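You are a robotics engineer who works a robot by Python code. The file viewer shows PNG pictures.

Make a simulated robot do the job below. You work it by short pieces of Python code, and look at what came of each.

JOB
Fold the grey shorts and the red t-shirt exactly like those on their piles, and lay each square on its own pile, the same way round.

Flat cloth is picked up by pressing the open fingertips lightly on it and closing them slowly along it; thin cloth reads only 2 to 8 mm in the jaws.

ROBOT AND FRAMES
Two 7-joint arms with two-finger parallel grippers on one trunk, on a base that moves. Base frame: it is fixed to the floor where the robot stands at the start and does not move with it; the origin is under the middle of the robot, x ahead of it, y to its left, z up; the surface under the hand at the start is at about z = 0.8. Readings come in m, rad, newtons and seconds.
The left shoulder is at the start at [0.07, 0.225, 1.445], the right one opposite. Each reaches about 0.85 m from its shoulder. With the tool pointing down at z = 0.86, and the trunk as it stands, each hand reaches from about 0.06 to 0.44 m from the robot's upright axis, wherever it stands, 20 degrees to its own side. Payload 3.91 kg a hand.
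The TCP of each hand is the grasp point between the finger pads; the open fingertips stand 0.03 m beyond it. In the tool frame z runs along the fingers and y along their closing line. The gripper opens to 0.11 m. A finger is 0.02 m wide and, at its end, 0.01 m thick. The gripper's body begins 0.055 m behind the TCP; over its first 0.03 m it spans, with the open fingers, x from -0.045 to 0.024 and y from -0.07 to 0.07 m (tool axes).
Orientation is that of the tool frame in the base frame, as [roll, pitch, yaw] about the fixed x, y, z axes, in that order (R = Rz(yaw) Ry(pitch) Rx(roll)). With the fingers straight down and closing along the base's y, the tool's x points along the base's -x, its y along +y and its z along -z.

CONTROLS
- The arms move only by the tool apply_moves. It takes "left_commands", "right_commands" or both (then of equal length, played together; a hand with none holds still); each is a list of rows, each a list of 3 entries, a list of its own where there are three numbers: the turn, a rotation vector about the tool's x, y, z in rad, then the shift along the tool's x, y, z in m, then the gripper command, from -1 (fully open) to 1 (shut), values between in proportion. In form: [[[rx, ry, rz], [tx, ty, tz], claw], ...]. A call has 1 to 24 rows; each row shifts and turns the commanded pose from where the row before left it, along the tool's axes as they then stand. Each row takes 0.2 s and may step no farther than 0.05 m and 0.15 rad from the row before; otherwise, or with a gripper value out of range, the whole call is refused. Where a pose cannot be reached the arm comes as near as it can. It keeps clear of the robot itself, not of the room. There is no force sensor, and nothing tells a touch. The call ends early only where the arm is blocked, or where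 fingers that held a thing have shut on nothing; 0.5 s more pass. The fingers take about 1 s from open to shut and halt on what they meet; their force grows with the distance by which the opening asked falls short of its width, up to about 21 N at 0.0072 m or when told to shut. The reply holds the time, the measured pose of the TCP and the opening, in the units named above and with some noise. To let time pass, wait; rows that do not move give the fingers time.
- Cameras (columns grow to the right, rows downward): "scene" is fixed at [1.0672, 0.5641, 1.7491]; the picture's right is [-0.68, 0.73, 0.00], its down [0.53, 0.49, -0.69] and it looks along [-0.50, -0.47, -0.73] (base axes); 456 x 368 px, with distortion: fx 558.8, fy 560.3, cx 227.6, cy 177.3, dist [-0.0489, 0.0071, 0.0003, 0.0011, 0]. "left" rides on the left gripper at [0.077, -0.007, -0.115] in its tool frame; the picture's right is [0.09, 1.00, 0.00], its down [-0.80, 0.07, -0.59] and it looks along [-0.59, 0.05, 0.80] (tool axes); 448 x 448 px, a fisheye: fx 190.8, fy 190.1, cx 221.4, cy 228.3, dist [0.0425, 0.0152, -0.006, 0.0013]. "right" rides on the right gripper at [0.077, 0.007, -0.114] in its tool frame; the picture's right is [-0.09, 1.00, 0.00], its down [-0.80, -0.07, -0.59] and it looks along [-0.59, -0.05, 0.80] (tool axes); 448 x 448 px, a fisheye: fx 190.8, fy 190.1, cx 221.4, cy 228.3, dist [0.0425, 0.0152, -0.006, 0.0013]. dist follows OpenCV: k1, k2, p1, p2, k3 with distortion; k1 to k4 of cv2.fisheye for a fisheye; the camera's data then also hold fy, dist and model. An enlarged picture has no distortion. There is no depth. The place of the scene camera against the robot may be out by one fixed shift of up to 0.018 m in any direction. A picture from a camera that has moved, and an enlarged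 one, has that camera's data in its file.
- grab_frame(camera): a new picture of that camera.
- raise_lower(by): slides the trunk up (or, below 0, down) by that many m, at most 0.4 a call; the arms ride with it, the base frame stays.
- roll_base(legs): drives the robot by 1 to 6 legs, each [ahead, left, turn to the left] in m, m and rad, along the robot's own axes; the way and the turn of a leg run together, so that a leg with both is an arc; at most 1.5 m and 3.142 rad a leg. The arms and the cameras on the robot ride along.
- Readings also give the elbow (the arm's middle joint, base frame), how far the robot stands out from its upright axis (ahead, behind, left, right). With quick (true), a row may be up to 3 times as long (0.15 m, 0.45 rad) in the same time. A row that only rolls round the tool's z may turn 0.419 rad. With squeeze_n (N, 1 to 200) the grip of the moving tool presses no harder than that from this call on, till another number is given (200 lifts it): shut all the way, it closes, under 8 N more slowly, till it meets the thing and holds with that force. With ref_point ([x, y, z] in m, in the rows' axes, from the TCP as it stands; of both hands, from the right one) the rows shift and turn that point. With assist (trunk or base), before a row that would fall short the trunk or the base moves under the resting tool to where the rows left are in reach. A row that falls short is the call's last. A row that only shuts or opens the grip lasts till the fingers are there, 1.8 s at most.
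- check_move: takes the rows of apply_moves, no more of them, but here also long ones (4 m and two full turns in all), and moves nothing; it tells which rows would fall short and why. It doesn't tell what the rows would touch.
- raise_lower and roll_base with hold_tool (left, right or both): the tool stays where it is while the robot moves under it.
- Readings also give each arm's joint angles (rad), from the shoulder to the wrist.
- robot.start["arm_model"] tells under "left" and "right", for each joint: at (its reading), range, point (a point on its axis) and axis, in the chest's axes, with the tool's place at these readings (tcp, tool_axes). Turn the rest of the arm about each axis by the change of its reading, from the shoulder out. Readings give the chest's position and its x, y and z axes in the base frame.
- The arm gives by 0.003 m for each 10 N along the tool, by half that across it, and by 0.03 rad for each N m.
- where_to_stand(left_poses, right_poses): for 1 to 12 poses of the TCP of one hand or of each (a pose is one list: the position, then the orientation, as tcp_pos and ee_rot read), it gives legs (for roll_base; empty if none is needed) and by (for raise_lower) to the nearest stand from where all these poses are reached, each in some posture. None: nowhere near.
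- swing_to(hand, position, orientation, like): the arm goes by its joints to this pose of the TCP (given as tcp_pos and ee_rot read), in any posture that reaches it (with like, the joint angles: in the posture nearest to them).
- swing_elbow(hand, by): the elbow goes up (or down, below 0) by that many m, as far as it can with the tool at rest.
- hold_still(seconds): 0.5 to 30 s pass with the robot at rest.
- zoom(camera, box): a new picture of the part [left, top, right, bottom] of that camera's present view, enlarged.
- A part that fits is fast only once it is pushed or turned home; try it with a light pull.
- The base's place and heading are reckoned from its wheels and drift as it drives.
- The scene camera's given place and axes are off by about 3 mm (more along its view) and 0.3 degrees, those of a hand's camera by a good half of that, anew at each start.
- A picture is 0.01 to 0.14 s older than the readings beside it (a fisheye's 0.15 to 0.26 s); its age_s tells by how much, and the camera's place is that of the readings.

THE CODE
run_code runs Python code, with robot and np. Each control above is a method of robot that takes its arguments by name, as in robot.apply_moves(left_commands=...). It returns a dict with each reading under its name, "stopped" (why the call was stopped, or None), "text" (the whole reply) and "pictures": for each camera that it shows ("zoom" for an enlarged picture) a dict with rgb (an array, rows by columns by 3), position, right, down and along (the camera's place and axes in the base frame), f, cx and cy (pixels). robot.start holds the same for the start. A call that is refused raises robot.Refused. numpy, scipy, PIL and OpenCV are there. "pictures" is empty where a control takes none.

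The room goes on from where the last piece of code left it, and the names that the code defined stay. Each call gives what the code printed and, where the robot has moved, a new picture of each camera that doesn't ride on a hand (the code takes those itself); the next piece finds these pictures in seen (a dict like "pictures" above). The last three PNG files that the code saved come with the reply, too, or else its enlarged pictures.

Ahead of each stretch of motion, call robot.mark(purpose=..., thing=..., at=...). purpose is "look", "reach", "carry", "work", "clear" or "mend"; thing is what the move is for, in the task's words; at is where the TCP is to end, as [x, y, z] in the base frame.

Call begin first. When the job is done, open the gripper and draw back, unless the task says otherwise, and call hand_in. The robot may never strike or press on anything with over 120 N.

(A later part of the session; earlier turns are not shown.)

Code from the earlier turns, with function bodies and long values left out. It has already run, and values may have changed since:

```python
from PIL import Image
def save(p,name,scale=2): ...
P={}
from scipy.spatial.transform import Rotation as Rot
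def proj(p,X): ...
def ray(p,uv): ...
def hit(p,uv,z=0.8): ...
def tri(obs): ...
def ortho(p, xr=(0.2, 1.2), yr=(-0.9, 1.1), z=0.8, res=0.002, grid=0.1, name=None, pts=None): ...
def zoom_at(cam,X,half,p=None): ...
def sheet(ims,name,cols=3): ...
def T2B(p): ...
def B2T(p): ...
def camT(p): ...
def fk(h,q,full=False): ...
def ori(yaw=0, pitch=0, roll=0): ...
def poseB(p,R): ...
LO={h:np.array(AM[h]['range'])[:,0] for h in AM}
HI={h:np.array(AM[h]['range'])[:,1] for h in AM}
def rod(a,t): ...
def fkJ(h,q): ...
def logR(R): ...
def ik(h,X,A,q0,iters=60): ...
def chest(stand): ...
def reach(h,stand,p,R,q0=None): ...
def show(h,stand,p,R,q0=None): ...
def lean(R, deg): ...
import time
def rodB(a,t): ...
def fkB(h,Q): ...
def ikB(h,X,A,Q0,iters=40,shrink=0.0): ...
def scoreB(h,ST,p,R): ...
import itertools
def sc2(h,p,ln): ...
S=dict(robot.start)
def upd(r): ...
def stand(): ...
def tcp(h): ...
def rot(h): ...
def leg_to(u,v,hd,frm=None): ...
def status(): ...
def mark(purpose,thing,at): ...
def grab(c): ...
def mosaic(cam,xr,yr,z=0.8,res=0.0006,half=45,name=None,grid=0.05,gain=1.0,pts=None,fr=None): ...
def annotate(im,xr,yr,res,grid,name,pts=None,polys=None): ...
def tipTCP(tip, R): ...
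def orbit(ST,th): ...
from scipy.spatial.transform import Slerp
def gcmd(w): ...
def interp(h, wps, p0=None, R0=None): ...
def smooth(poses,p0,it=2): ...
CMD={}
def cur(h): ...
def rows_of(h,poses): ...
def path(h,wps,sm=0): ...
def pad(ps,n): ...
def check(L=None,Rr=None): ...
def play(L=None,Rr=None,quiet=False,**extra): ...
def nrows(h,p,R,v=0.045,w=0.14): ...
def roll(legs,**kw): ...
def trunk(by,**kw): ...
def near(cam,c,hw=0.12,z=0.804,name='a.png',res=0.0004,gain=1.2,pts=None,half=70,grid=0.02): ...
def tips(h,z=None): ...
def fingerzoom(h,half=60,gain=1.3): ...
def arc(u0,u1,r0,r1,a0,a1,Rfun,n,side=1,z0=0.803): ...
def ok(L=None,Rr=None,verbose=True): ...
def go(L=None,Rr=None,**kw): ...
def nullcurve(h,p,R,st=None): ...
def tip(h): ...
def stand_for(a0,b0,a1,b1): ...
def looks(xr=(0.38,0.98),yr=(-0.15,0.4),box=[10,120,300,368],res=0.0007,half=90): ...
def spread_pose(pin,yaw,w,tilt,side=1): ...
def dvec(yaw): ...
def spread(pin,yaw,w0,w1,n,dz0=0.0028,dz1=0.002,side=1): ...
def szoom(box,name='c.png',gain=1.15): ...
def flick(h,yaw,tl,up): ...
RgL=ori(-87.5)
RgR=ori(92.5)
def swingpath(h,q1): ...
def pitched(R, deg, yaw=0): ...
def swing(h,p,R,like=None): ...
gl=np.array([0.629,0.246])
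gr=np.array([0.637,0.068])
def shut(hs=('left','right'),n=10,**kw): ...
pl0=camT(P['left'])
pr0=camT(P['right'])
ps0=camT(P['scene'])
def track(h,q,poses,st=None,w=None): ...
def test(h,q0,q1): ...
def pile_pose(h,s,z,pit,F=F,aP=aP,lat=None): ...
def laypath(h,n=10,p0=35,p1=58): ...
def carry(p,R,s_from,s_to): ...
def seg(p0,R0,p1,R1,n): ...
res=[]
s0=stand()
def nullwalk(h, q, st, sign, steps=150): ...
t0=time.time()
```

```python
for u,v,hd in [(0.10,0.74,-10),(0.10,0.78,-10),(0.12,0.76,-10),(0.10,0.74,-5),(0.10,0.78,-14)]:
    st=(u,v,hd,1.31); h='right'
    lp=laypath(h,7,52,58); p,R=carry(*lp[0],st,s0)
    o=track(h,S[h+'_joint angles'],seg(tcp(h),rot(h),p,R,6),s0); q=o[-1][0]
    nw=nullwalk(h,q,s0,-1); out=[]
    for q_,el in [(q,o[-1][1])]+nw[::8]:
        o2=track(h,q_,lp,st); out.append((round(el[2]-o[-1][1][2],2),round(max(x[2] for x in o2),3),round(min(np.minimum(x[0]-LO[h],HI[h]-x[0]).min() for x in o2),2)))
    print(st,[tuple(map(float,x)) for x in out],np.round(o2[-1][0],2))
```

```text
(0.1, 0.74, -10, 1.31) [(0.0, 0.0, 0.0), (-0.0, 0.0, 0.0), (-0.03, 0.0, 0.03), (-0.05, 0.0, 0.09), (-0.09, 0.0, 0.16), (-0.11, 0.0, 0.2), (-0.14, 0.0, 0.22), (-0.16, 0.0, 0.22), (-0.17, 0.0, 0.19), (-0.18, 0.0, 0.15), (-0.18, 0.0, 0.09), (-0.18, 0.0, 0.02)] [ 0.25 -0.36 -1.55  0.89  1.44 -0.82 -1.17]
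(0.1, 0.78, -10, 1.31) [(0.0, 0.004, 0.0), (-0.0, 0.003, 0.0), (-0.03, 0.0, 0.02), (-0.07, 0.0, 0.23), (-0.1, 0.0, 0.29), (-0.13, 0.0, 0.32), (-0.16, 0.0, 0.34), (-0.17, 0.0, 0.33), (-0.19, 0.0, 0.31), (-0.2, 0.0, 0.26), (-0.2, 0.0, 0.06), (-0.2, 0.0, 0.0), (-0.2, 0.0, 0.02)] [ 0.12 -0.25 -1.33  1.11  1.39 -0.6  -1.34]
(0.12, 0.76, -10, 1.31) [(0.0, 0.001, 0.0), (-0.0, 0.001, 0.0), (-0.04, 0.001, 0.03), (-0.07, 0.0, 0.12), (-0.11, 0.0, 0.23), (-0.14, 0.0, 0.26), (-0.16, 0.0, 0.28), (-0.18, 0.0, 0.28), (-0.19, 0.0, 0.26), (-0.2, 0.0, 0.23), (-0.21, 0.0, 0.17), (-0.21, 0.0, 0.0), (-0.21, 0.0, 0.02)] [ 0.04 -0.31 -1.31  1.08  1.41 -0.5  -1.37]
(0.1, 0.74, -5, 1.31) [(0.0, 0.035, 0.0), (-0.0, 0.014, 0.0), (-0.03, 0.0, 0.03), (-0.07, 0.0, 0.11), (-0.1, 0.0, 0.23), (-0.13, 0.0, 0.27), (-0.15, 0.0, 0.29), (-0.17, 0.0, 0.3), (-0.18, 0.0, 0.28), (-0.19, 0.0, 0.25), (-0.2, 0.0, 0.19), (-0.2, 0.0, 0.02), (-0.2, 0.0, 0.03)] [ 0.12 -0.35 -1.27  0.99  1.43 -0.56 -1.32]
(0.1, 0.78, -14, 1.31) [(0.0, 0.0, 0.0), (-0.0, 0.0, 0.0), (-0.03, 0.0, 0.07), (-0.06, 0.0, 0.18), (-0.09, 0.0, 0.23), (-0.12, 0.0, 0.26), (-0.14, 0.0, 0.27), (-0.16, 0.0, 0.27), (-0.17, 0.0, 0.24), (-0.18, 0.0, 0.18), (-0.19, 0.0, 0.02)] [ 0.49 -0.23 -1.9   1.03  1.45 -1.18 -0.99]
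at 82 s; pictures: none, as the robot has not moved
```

```python
RL=pitched(RgL,50,2.5); RR=pitched(RgR,50,2.5)
pl=tipTCP([gl[0]+0.04,gl[1]+0.002,1.125],RL); pr=tipTCP([gr[0]+0.04,gr[1]+0.002,1.125],RR)
stP=(0.10,0.76,-10,1.31)
for h,p,R in (('left',pl,RL),('right',pr,RR)):
    o=track(h,S[h+'_joint angles'],seg(tcp(h),rot(h),p,R,6),s0); q=o[-1][0]; nw=nullwalk(h,q,s0,-1); out=[]
    lp=laypath(h,7,52,58); pc,Rc_=carry(p,R,s0,stP)
    for q_,el in [(q,o[-1][1])]+nw[::8]:
        o2=track(h,q_,seg(pc,Rc_,*lp[0],5)+lp,stP); out.append((round(el[2]-o[-1][1][2],2),round(max(x[2] for x in o2),3),round(min(np.minimum(x[0]-LO[h],HI[h]-x[0]).min() for x in o2),2),round(max(x[1][1] for x in o2),2)))
    print(h,np.round(o[-1][1],2),[tuple(map(float,x)) for x in out])
mark('carry','grey shorts',[0.545,0.898,0.85])
go(path('left',[(pl,RL,None,9)]),path('right',[(pr,RR,None,9)])); status()
sheet([grab('left')['rgb'],grab('right')['rgb']],'b.png'); _=szoom([0,60,300,368])
```

```text
left [0.48 0.49 1.45] [(0.0, 0.0, 0.0, 1.21), (-0.01, 0.0, 0.0, 1.21)]
right [ 0.45 -0.22  1.38] [(0.0, 0.001, 0.0, 0.62), (-0.01, 0.0, 0.0, 0.62)]
left 9 rows; max turn 0.097 step 0.022
right 9 rows; max turn 0.097 step 0.022
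every row is in reach
left off [ 0.0001 -0.0015 -0.0002] ang 0.005 open 0.0096
right off [-0.0013 -0.0006 -0.0001] ang 0.007 open 0.0125
t 84.8 stand [ 0.157  0.168 -2.657  1.311]
  left [0.6461 0.2455 1.1441] z [ 0.77  0.03 -0.64] y [0.64 0.03 0.77] open 0.0096 q [ 2.24  0.36 -2.1   2.27 -1.28 -0.52  1.95] elb [0.47 0.47 1.48]
  right [0.6528 0.0684 1.1442] z [ 0.77  0.03 -0.64] y [-0.64 -0.03 -0.77] open 0.0125 q [ 2.    0.56 -1.9   2.23 -1.27 -0.65  1.56] elb [ 0.46 -0.21  1.42]
at 86 s; pictures: scene, b.png, c.png
```

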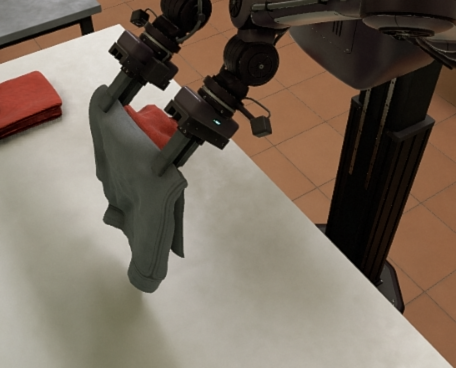

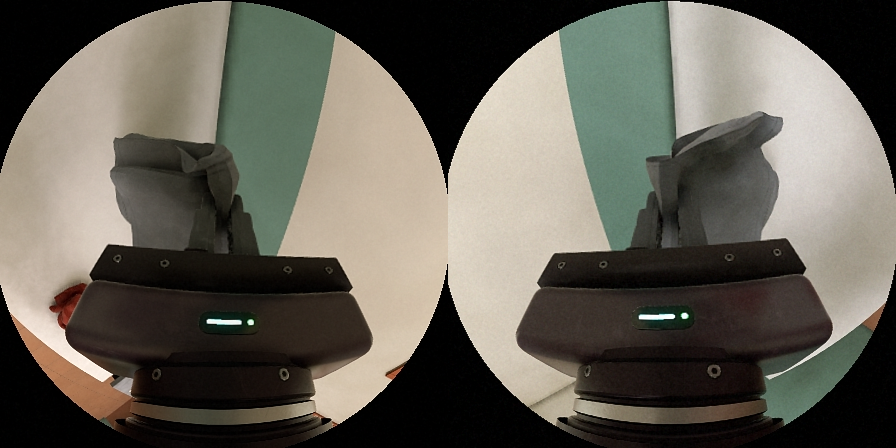

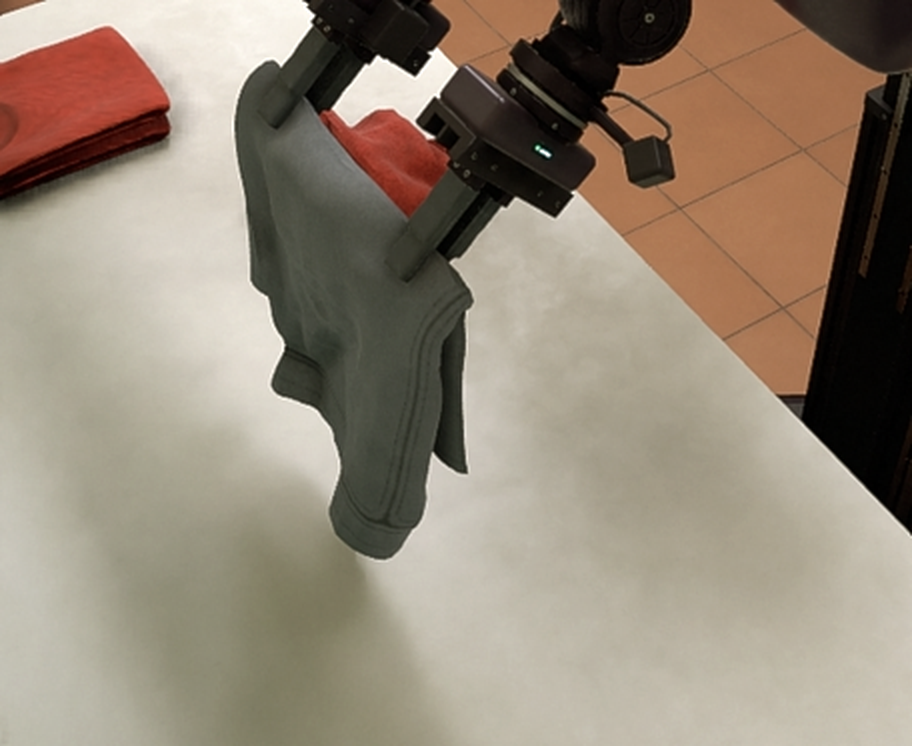

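```python
s0=stand(); stP=(0.10,0.76,-10,s0[3]); tg={}
for h in ('left','right'):
    p,R=pile_pose(h,0.33,1.125,52); tg[h]=carry(p,R,stP,s0)
    o=track(h,S[h+'_joint angles'],seg(tcp(h),rot(h),*tg[h],6),s0); q=o[-1][0]; nw=nullwalk(h,q,s0,-1); out=[]
    lp=laypath(h,7,52,58)
    for q_,el in [(q,o[-1][1])]+nw[::8]:
        o2=track(h,q_,lp,stP); out.append((round(el[2]-o[-1][1][2],2),round(max(x[2] for x in o2),3),round(min(np.minimum(x[0]-LO[h],HI[h]-x[0]).min() for x in o2),2),round(max(x[1][1] for x in o2),2)))
    print(h,np.round(tg[h][0],3),np.round(o[-1][1],2),[tuple(map(float,x)) for x in out])
go(path('left',[(*tg['left'],None,8)]),path('right',[(*tg['right'],None,8)])); status()
```

```text
left [0.898 0.374 1.143] [0.46 0.55 1.41] [(0.0, 0.0, 0.0, 1.21), (-0.0, 0.0, 0.01, 1.21), (-0.04, 0.0, 0.04, 1.21), (-0.08, 0.0, 0.33, 1.23), (-0.11, 0.0, 0.61, 1.23), (-0.15, 0.0, 0.6, 1.24), (-0.19, 0.0, 0.6, 1.24), (-0.22, 0.0, 0.6, 1.24), (-0.26, 0.0, 0.6, 1.21), (-0.28, 0.0, 0.58, 1.15), (-0.3, 0.0, 0.6, 1.07), (-0.31, 0.0, 0.37, 0.99), (-0.31, 0.0, 0.09, 0.92), (-0.31, 0.0, 0.0, 0.89), (-0.3, 0.0, 0.0, 0.88), (-0.28, 0.0, 0.0, 0.88)]
right [0.858 0.201 1.143] [0.5  0.01 1.36] [(0.0, 0.0, 0.0, 0.62), (-0.0, 0.001, 0.0, 0.62), (-0.03, 0.0, 0.02, 0.62), (-0.06, 0.0, 0.14, 0.58), (-0.09, 0.0, 0.21, 0.56), (-0.13, 0.0, 0.25, 0.55), (-0.15, 0.0, 0.27, 0.54), (-0.17, 0.0, 0.28, 0.54), (-0.18, 0.0, 0.26, 0.55), (-0.19, 0.0, 0.23, 0.56), (-0.2, 0.0, 0.17, 0.58), (-0.2, 0.0, 0.0, 0.59), (-0.2, 0.0, 0.02, 0.62)]
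left 8 rows; max turn 0.034 step 0.035
right 8 rows; max turn 0.034 step 0.030
every row is in reach
left off [ 0.0009 -0.0004 -0.001 ] ang 0.005 open 0.0096
right off [-0.0002  0.      0.0002] ang 0.012 open 0.0122
t 90.4 stand [ 0.157  0.168 -2.543  1.311]
  left [0.8993 0.374  1.1425] z [ 0.77 -0.17 -0.62] y [ 0.6  -0.14  0.79] open 0.0096 q [ 1.95  0.76 -2.15  1.48 -0.5  -0.18  0.54] elb [0.46 0.58 1.38]
  right [0.8578 0.2011 1.1437] z [ 0.77 -0.18 -0.61] y [-0.59  0.13 -0.79] open 0.0122 q [ 1.79 -0.18 -1.9   0.96 -1.16 -0.5   1.3 ] elb [0.51 0.   1.37]
at 91 s; pictures: scene
```

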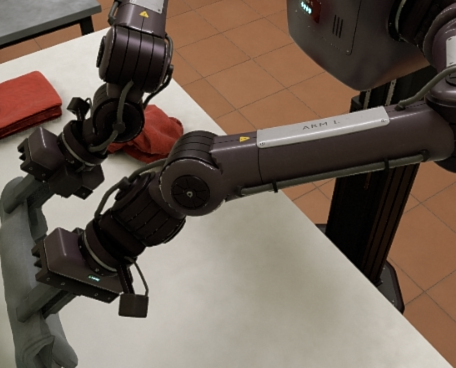

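```python
upd(robot.swing_elbow(hand='left',by=-0.30)); upd(robot.swing_elbow(hand='right',by=-0.15)); CMD.clear(); status(); print(S['stands out'])
for h in ('left','right'):
    o2=track(h,S[h+'_joint angles'],laypath(h,7,52,58),stP)
    print(h,[np.round(x[1],2).tolist() for x in o2],max(x[2] for x in o2),min(np.minimum(x[0]-LO[h],HI[h]-x[0]).min() for x in o2))
```

```text
t 98.7 stand [ 0.157  0.168 -2.657  1.311]
  left [0.8999 0.3738 1.143 ] z [ 0.77 -0.18 -0.61] y [ 0.6  -0.14  0.79] open 0.0096 q [ 0.75  0.31 -0.06  1.4  -0.92 -1.01 -0.73] elb [0.45 0.47 1.12]
  right [0.8579 0.2011 1.1441] z [ 0.77 -0.18 -0.61] y [-0.6   0.14 -0.79] open 0.0122 q [ 1.21 -0.05 -1.    1.09 -0.77 -1.36  0.27] elb [ 0.5  -0.04  1.22]
[0.77, 0.26, 0.38, 0.29]
left [[0.42, 1.03, 1.11], [0.37, 1.06, 1.08], [0.31, 1.09, 1.06], [0.25, 1.11, 1.05], [0.2, 1.13, 1.06], [0.15, 1.14, 1.07], [0.11, 1.14, 1.08]] 1.0458844498191505e-14 0.5816418150132918
right [[0.41, 0.51, 1.22], [0.4, 0.5, 1.19], [0.39, 0.49, 1.17], [0.38, 0.49, 1.15], [0.37, 0.5, 1.14], [0.36, 0.52, 1.13], [0.35, 0.55, 1.12]] 2.4953328992209164e-13 0.2637468252470069
at 99 s; pictures: scene
```

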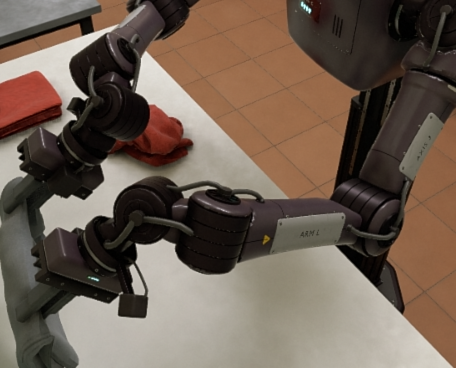

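```python
h='left'; nw=nullwalk(h,S[h+'_joint angles'],stand(),-1)
for q_,el in nw[:24:3]:
    o2=track(h,q_,laypath(h,7,52,58),stP); print(np.round(el,3),round(max(x[1][1] for x in o2),2),round(min(np.minimum(x[0]-LO[h],HI[h]-x[0]).min() for x in o2),2))
r=upd(robot.swing_elbow(hand='left',by=-0.05)); print(r['text'][-200:]); CMD.clear(); status()
o2=track(h,S[h+'_joint angles'],laypath(h,7,52,58),stP); print([np.round(x[1],2).tolist() for x in o2])
```

```text
[0.447 0.463 1.114] 1.13 0.58
[0.445 0.447 1.107] 1.1 0.59
[0.443 0.431 1.102] 1.07 0.61
[0.442 0.416 1.098] 1.04 0.56
[0.44  0.402 1.094] 1.01 0.46
[0.438 0.389 1.092] 0.98 0.35
[0.436 0.376 1.091] 0.95 0.24
[0.435 0.365 1.091] 0.93 0.14
ading: [0.1919, 0.1263, -0.282]
stands out: [0.77, 0.26, 0.36, 0.29]
chest position: [0.2001, 0.1258, 1.3112]
chest axes: [[0.9615, -0.2748, -0.0056], [0.2748, 0.9615, -0.0006], [0.0055, -0.001, 1.0]]
t 100.3 stand [ 0.157  0.168 -2.657  1.311]
  left [0.8997 0.3733 1.1433] z [ 0.77 -0.18 -0.62] y [ 0.6  -0.13  0.79] open 0.0096 q [ 0.68 -0.04  0.24  1.47 -0.48 -1.24 -1.47] elb [0.44 0.37 1.09]
  right [0.8582 0.2007 1.1443] z [ 0.77 -0.18 -0.61] y [-0.6   0.14 -0.79] open 0.0122 q [ 1.22 -0.05 -1.01  1.08 -0.77 -1.36  0.27] elb [ 0.5  -0.04  1.22]
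[[0.4, 0.93, 1.09], [0.35, 0.93, 1.05], [0.29, 0.93, 1.03], [0.24, 0.93, 1.02], [0.19, 0.93, 1.01], [0.14, 0.93, 1.02], [0.11, 0.93, 1.03]]
at 100 s; pictures: scene
```

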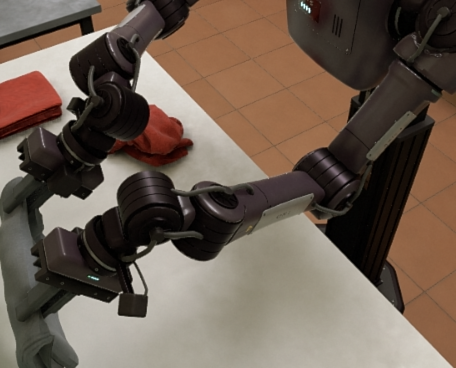

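```python
s0=stand(); PS={h:[(*carry(p,R,stP,s0),1.0) for p,R in laypath(h,12,52,58)] for h in ('left','right')}
good=ok(PS['left'],PS['right'])
if good:
    mark('carry','grey shorts',[0.545,0.898,0.85])
    r=roll([leg_to(0.10,0.76,-10)]); print(r['text'][-250:]); status()
    save(grab('left'),'a.png'); save(grab('right'),'b.png')
```

```text
left 12 rows; max turn 0.010 step 0.036
right 12 rows; max turn 0.010 step 0.036
every row is in reach
l left (down, up): [-0.806, 0.134]
robot x, y, heading: [0.2631, 0.7055, -0.399]
stands out: [0.77, 0.26, 0.36, 0.29]
chest position: [0.2732, 0.7037, 1.3112]
chest axes: [[0.9221, -0.3869, -0.0053], [0.3868, 0.9221, -0.0015], [0.0055, -0.0007, 1.0]]
t 104.9 stand [ 0.091  0.747 -9.361  1.311]
  left [0.855  0.8641 1.143 ] z [ 0.74 -0.26 -0.61] y [ 0.58 -0.21  0.79] open 0.0096 q [ 0.68 -0.04  0.24  1.47 -0.48 -1.24 -1.47] elb [0.4  0.92 1.09]
  right [0.7926 0.6974 1.1445] z [ 0.74 -0.27 -0.61] y [-0.57  0.21 -0.79] open 0.0122 q [ 1.21 -0.05 -1.01  1.09 -0.77 -1.36  0.27] elb [0.41 0.5  1.22]
at 106 s; pictures: scene, a.png, b.png
```

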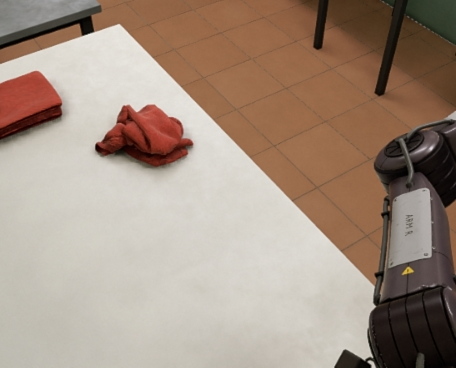

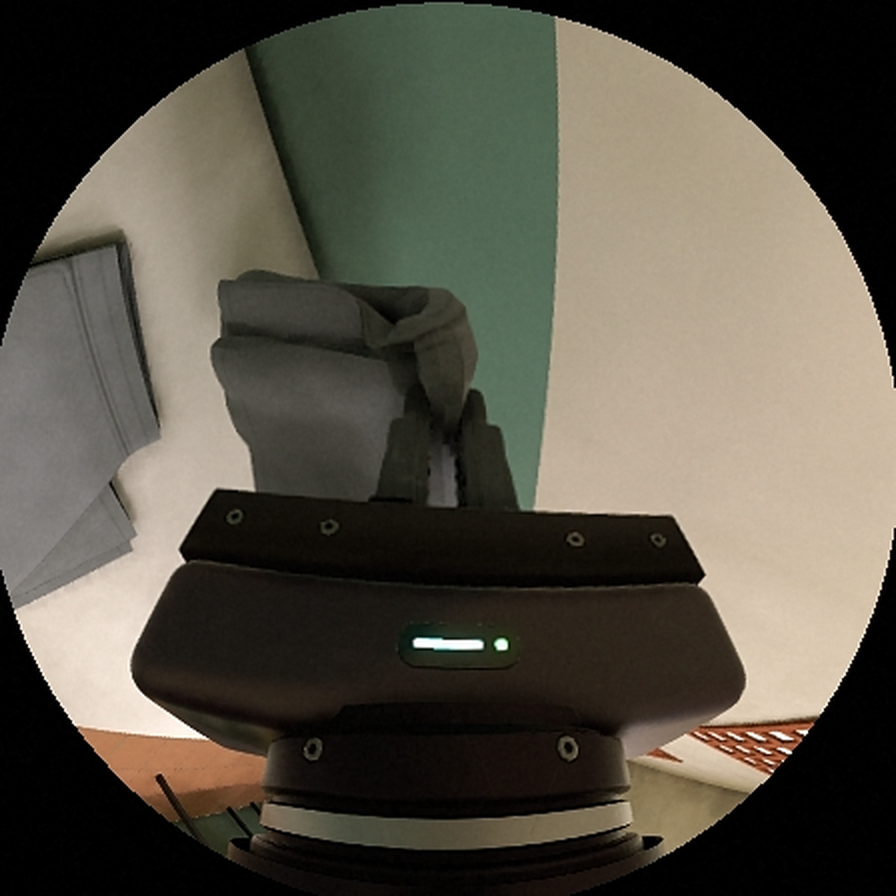

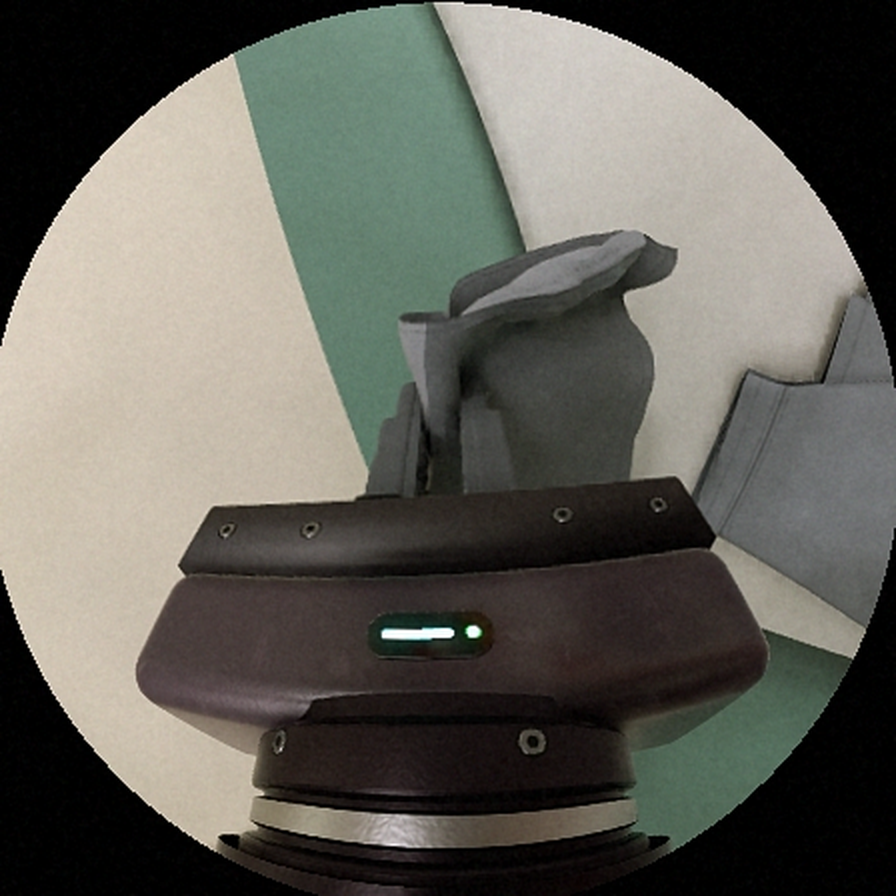

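```python
GPoly=np.array([(0.842,0.936),(0.773,0.759),(0.736,0.770),(0.70,0.764),(0.674,0.693),(0.662,0.697),(0.655,0.682),(0.52,0.748),(0.496,0.772),(0.594,1.024)])
def view(cam,xr,yr,z,name,res=0.0006,polys=None,pts=None,gain=1.2,half=None,grid=0.05):
    if half: im,_=mosaic(cam,xr,yr,z=z,res=res,half=half,gain=gain)
    else: im=np.clip(ortho(camT(grab(cam)),xr,yr,z,res)*gain,0,255).astype(np.uint8)
    annotate(im,xr,yr,res,grid,name,pts,polys)
view('left',(0.5,1.0),(0.6,1.12),0.83,'a.png',polys=[GPoly]); view('right',(0.5,1.0),(0.6,1.12),0.83,'b.png',polys=[GPoly])
```

```text
at 108 s; pictures: a.png, b.png
```

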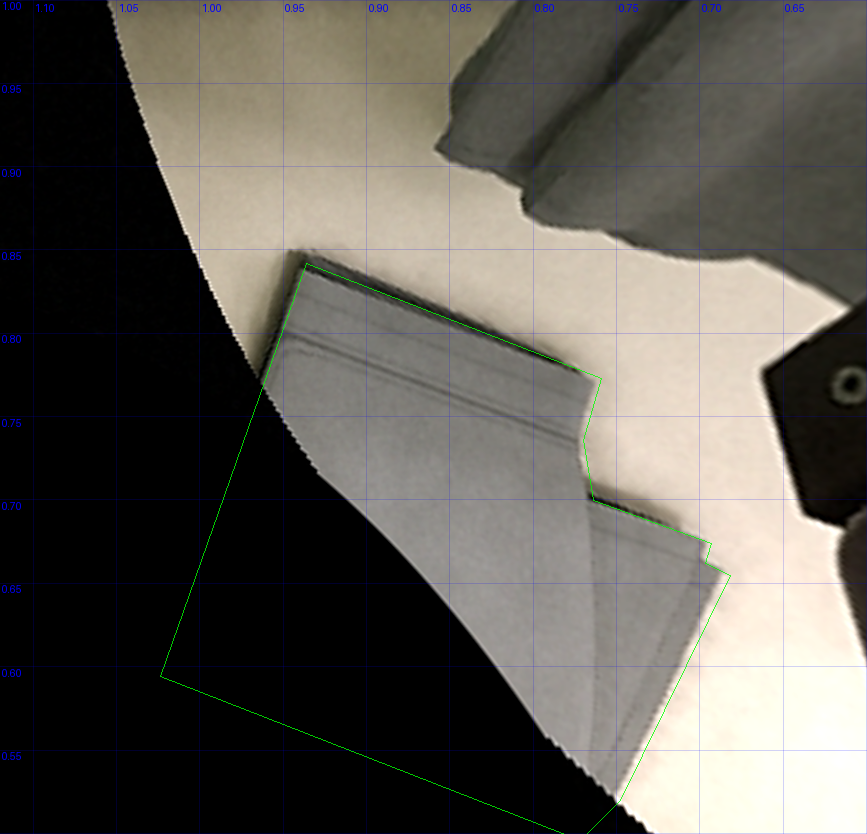

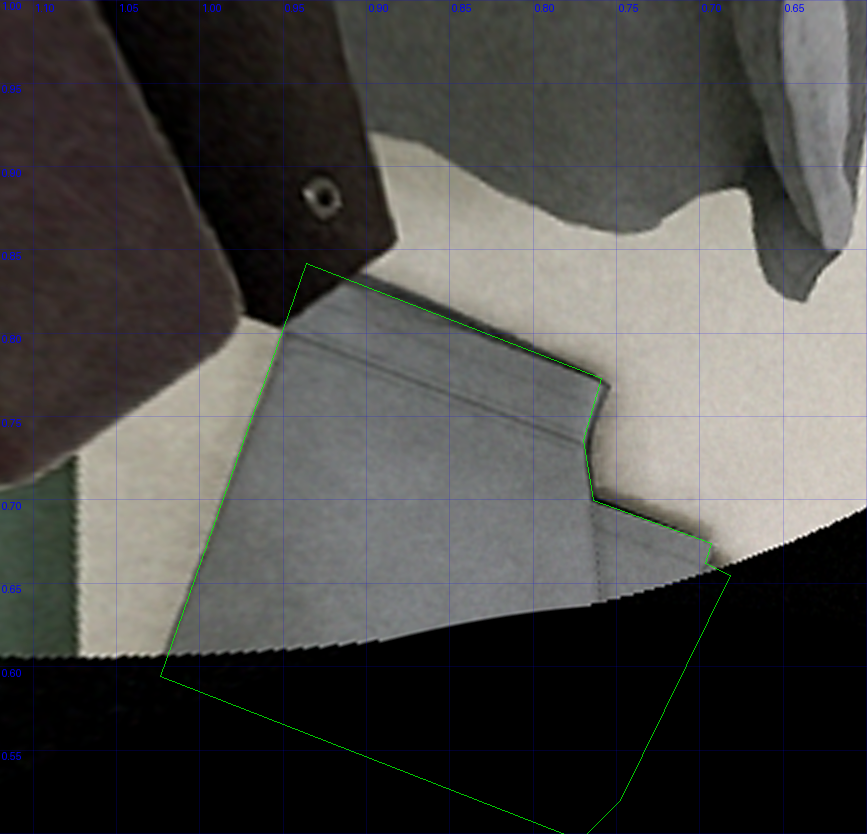

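```python
PS={}
for h in ('left','right'):
    lp=laypath(h,14,52,58)
    PS[h]=path(h,[(*lp[0],None,2)])+[(p,R,1.0) for p,R in lp[1:12]]
go(PS['left'],PS['right']); status(); print(S['stands out'])
sheet([grab('left')['rgb'],grab('right')['rgb']],'c.png')
view('left',(0.45,0.95),(0.6,1.12),0.838,'a.png',polys=[GPoly]); view('right',(0.45,0.95),(0.6,1.12),0.838,'b.png',polys=[GPoly])
```

```text
left 13 rows; max turn 0.008 step 0.031
right 13 rows; max turn 0.008 step 0.031
every row is in reach
left off [-0.0007 -0.0007  0.0011] ang 0.003 open 0.0091
right off [-0.0009 -0.0002  0.0007] ang 0.007 open 0.0122
t 111.1 stand [ 0.091  0.748 -9.361  1.311]
  left [0.6218 0.9591 0.8974] z [ 0.78 -0.29 -0.55] y [ 0.51 -0.19  0.84] open 0.0091 q [-0.26 -0.15  0.53  1.88 -0.75 -0.58 -1.56] elb [0.14 0.93 1.02]
  right [0.5593 0.7929 0.897 ] z [ 0.78 -0.3  -0.55] y [-0.51  0.19 -0.84] open 0.0122 q [ 0.91 -0.07 -1.79  1.36 -0.41 -1.62  0.74] elb [0.36 0.52 1.13]
[0.52, 0.26, 0.42, 0.28]
at 111 s; pictures: scene, c.png, a.png, b.png
```

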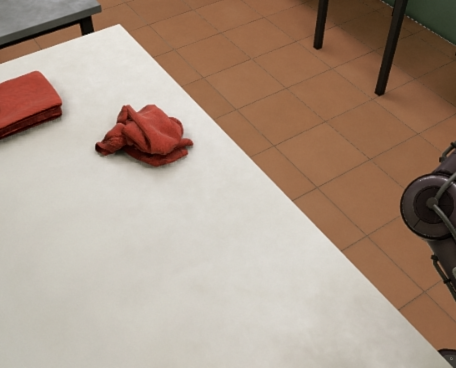

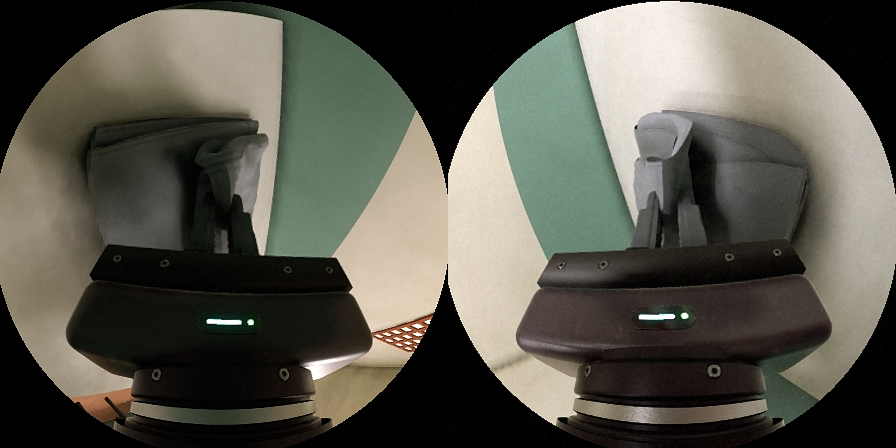

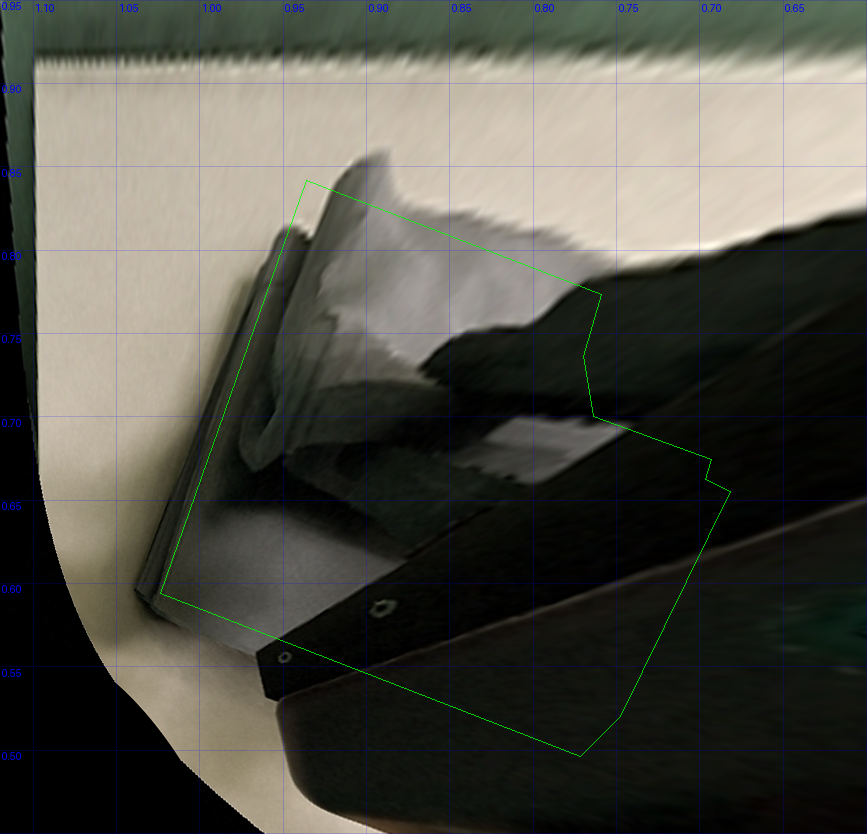

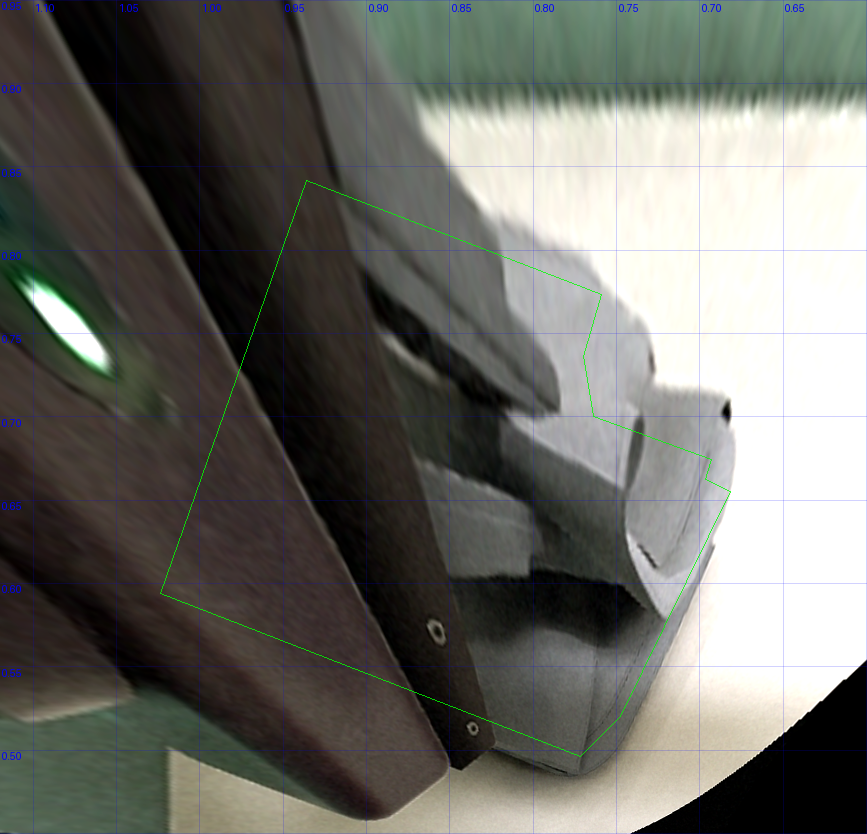

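```python
go(path('left',[(*pile_pose('left',0.033,0.85,60),None,4)]),path('right',[(*pile_pose('right',0.033,0.85,60),None,4)])); print(S['stands out'])
def bigzoom(h,box,name,gain=1.5,rotate=0):
    z=robot.zoom(camera=h,box=box)['pictures']['zoom']; im=Image.fromarray(np.clip(z['rgb']*gain,0,255).astype(np.uint8)); im=im.resize((im.width*2,im.height*2),Image.LANCZOS).rotate(rotate); im.save(name); return z
zl=bigzoom('left',[120,90,290,260],'a.png',1.7,90); zr=bigzoom('right',[150,90,320,260],'b.png',1.3,-90)
```

```text
left 4 rows; max turn 0.013 step 0.013
right 4 rows; max turn 0.013 step 0.013
every row is in reach
left off [-0.0012 -0.0011  0.0023] ang 0.004 open 0.0091
right off [-0.0007 -0.0005  0.0011] ang 0.003 open 0.0122
[0.48, 0.26, 0.42, 0.29]
at 113 s; pictures: scene, a.png, b.png
```

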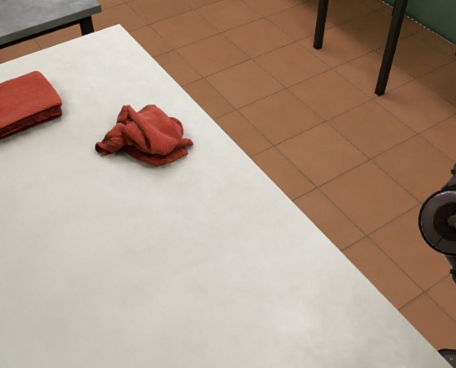

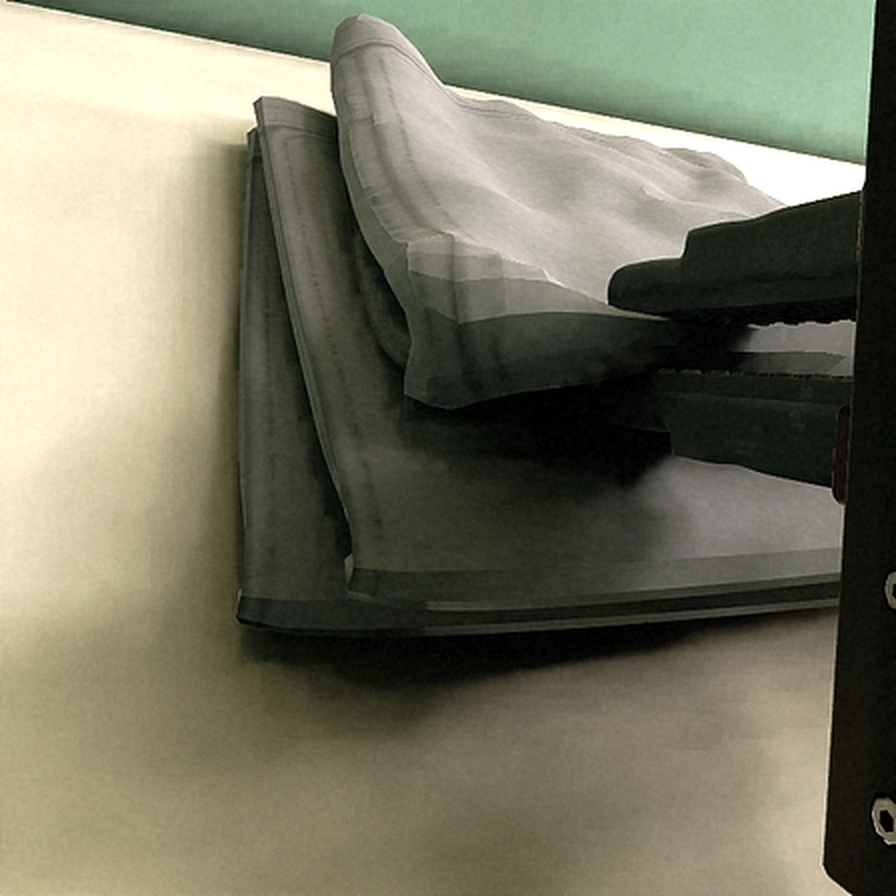

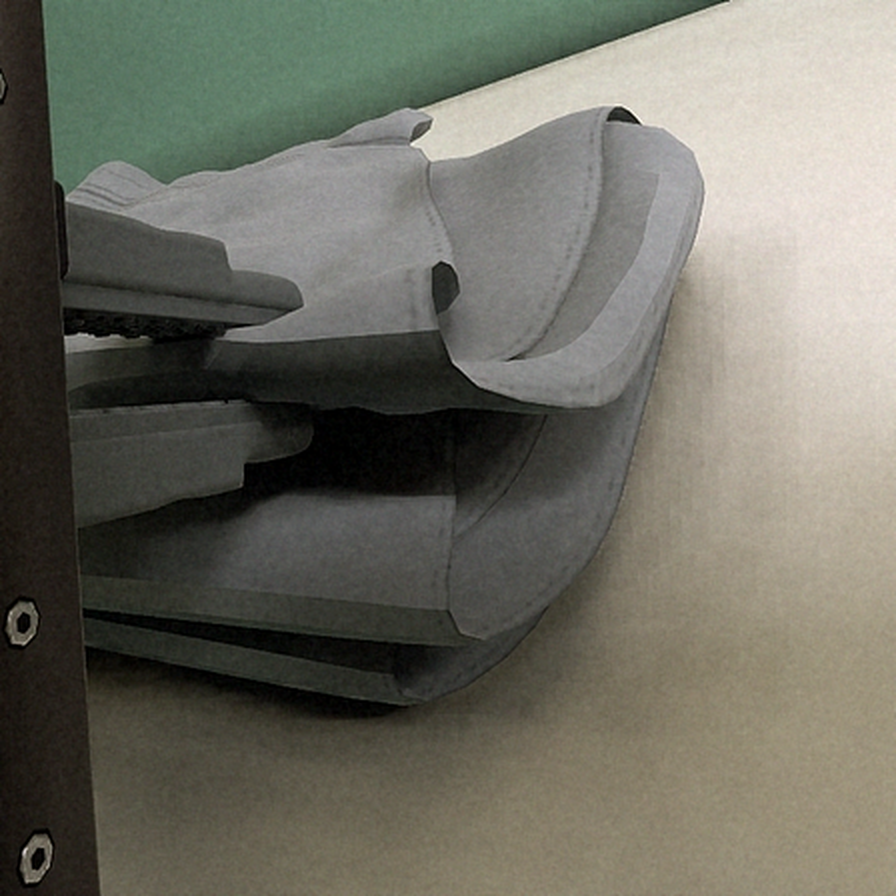

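```python
mark('clear','grey shorts',pile_pose('left',-0.02,1.0,30)[0])
PS={}
for h in ('left','right'):
    p,R=cur(h); up=R[:,1]*np.sign(R[2,1])
    p1=p+up*0.008; p2,_=pile_pose(h,-0.025,0.868,60); p3,R3=pile_pose(h,0.02,1.02,35)
    PS[h]=path(h,[(p+up*0.003,None,gcmd(0.03),2),(p1,None,None,2),(p2,None,None,4),(p3,R3,gcmd(0.06),6)])
    o=track(h,S[h+'_joint angles'],PS[h]); print(h,max(x[1][1] for x in o),np.round(o[-1][0],2))
go(PS['left'],PS['right']); status(); print(S['stands out'])
sheet([grab('left')['rgb'],grab('right')['rgb']],'c.png')
view('left',(0.45,0.95),(0.6,1.12),0.845,'a.png',polys=[GPoly],half=80); view('right',(0.45,0.95),(0.6,1.12),0.845,'b.png',polys=[GPoly],half=80)
```

```text
left 1.188540146851131 [-0.07  0.88  0.24  2.22 -1.45 -0.63  0.11]
right 0.554699015387881 [ 0.54 -0.14 -1.08  1.72 -0.49 -1.95  0.14]
left 14 rows; max turn 0.073 step 0.028
right 14 rows; max turn 0.073 step 0.028
right hand would fall short: row 12, 13, 14 (row 12: the arm would meet the robot's body; short by 0.026 m and 0.07 rad; the last pose is in reach with the trunk moved by 0.1 m; with assist the robot looks for a place from which the rows are in reach)
Traceback (most recent call last):
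  File "code57", line 9, in <module>
    go(PS['left'],PS['right']); status(); print(S['stands out'])
    ~~^^^^^^^^^^^^^^^^^^^^^^^^
  File "code20", line 15, in go
    if not ok(L,Rr): raise RuntimeError('not in reach')
                     ^^^^^^^^^^^^^^^^^^^^^^^^^^^^^^^^^^
RuntimeError: not in reach
at 113 s; pictures: scene
```

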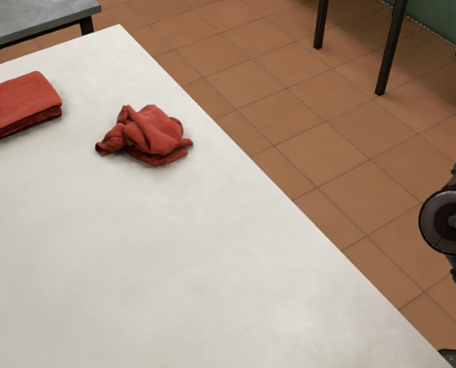

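```python
def safe(h,ps,verbose=False):
    o=track(h,S[h+'_joint angles'],ps); vmax=max(x[1][1] for x in o); zmin=min([x[1][2] for x in o if x[1][0]>0.26]+[9])
    if verbose: print(h,'elbow vmax %.2f zmin %.2f'%(vmax,zmin),'q',np.round(o[-1][0],2),'err %.3f'%max(x[2] for x in o))
    return vmax<1.06 and zmin>0.9
def go(L=None,Rr=None,**kw):
    if not ok(L,Rr): raise RuntimeError('not in reach')
    for h,ps in (('left',L),('right',Rr)):
        if ps and not safe(h,ps): safe(h,ps,True); raise RuntimeError('elbow too near the room')
    return play(L,Rr,**kw)
PS={}
for h in ('left','right'):
    p,R=cur(h); up=R[:,1]*np.sign(R[2,1])
    p1=p+up*0.008; p2,_=pile_pose(h,-0.025,0.868,60)
    PS[h]=path(h,[(p+up*0.003,None,gcmd(0.03),2),(p1,None,None,2),(p2,None,None,4)])
go(PS['left'],PS['right']); trunk(0.13); status(); print(S['stands out'])
sheet([grab('left')['rgb'],grab('right')['rgb']],'c.png')
view('left',(0.45,0.95),(0.6,1.12),0.845,'a.png',polys=[GPoly],half=80); view('right',(0.45,0.95),(0.6,1.12),0.845,'b.png',polys=[GPoly],half=80)
```

```text
left 8 rows; max turn 0.000 step 0.016
right 8 rows; max turn 0.000 step 0.016
every row is in reach
left off [-0.0002 -0.0012  0.0014] ang 0.006 open 0.0302
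right off [-0.0006 -0.0002  0.0004] ang 0.006 open 0.0302
t 117.0 stand [ 0.091  0.748 -9.361  1.441]
  left [0.526  0.9949 1.0138] z [ 0.81 -0.3  -0.5 ] y [ 0.47 -0.18  0.86] open 0.0302 q [-0.55 -0.16  0.63  1.99 -0.84 -0.3  -1.52] elb [0.05 0.94 1.18]
  right [0.4643 0.8287 1.0128] z [ 0.81 -0.3  -0.5 ] y [-0.47  0.17 -0.86] open 0.0302 q [ 0.8  -0.18 -1.94  1.39 -0.38 -1.82  0.85] elb [0.34 0.55 1.23]
[0.42, 0.26, 0.44, 0.29]
at 117 s; pictures: scene, c.png, a.png, b.png
```

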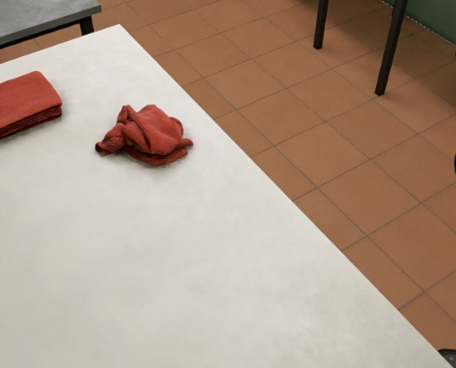

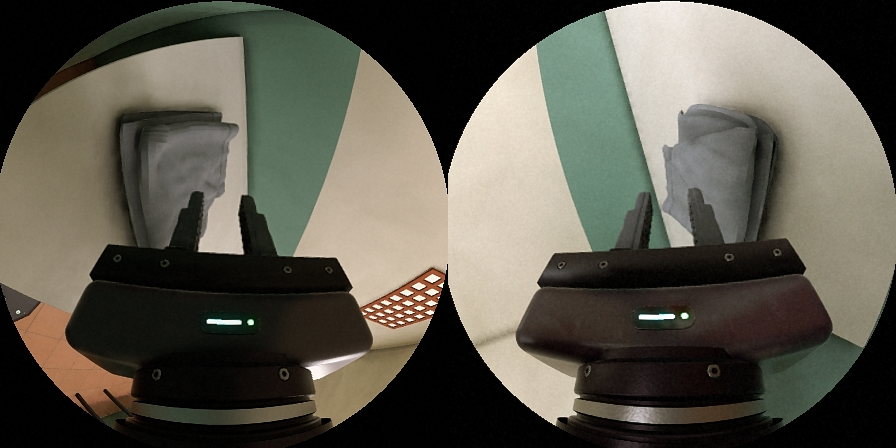

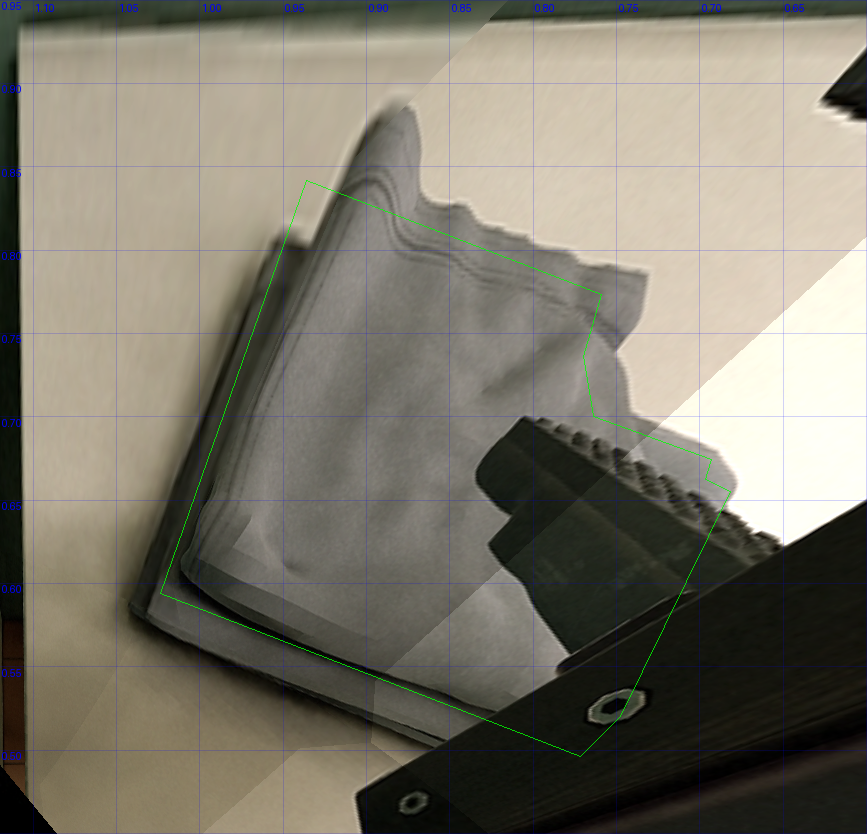

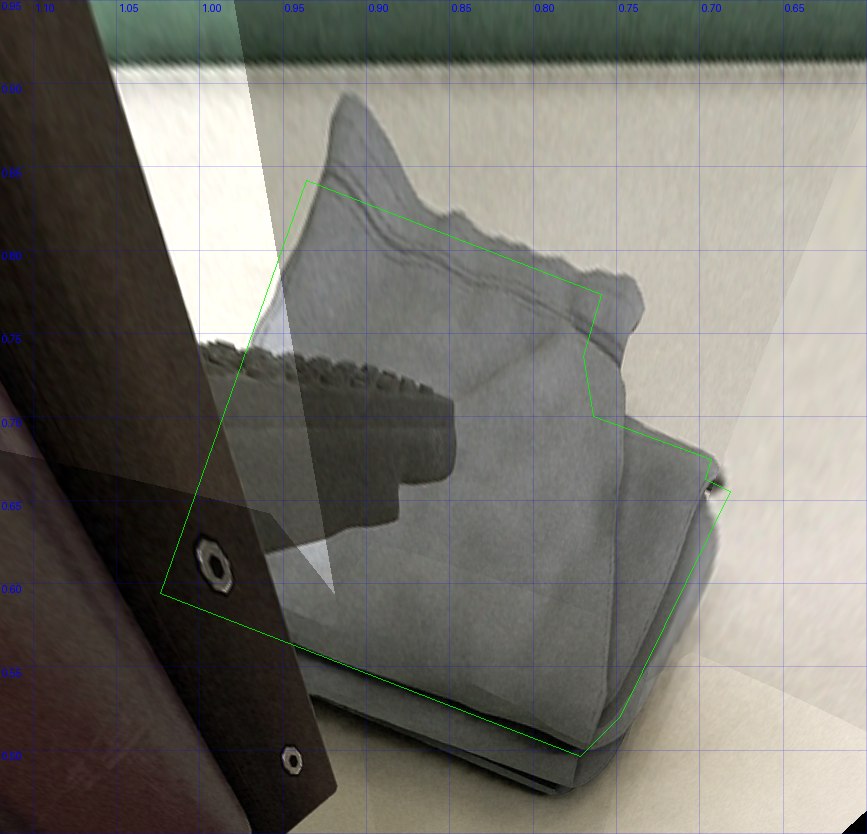

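```python
zr=bigzoom('right',[205,95,335,225],'a.png',1.3,-90); zr2=bigzoom('right',[220,95,280,155],'b.png',1.3,-90); zl=bigzoom('left',[110,95,250,235],'c.png',1.5,90)
```

```text
at 117 s; pictures: a.png, b.png, c.png
```

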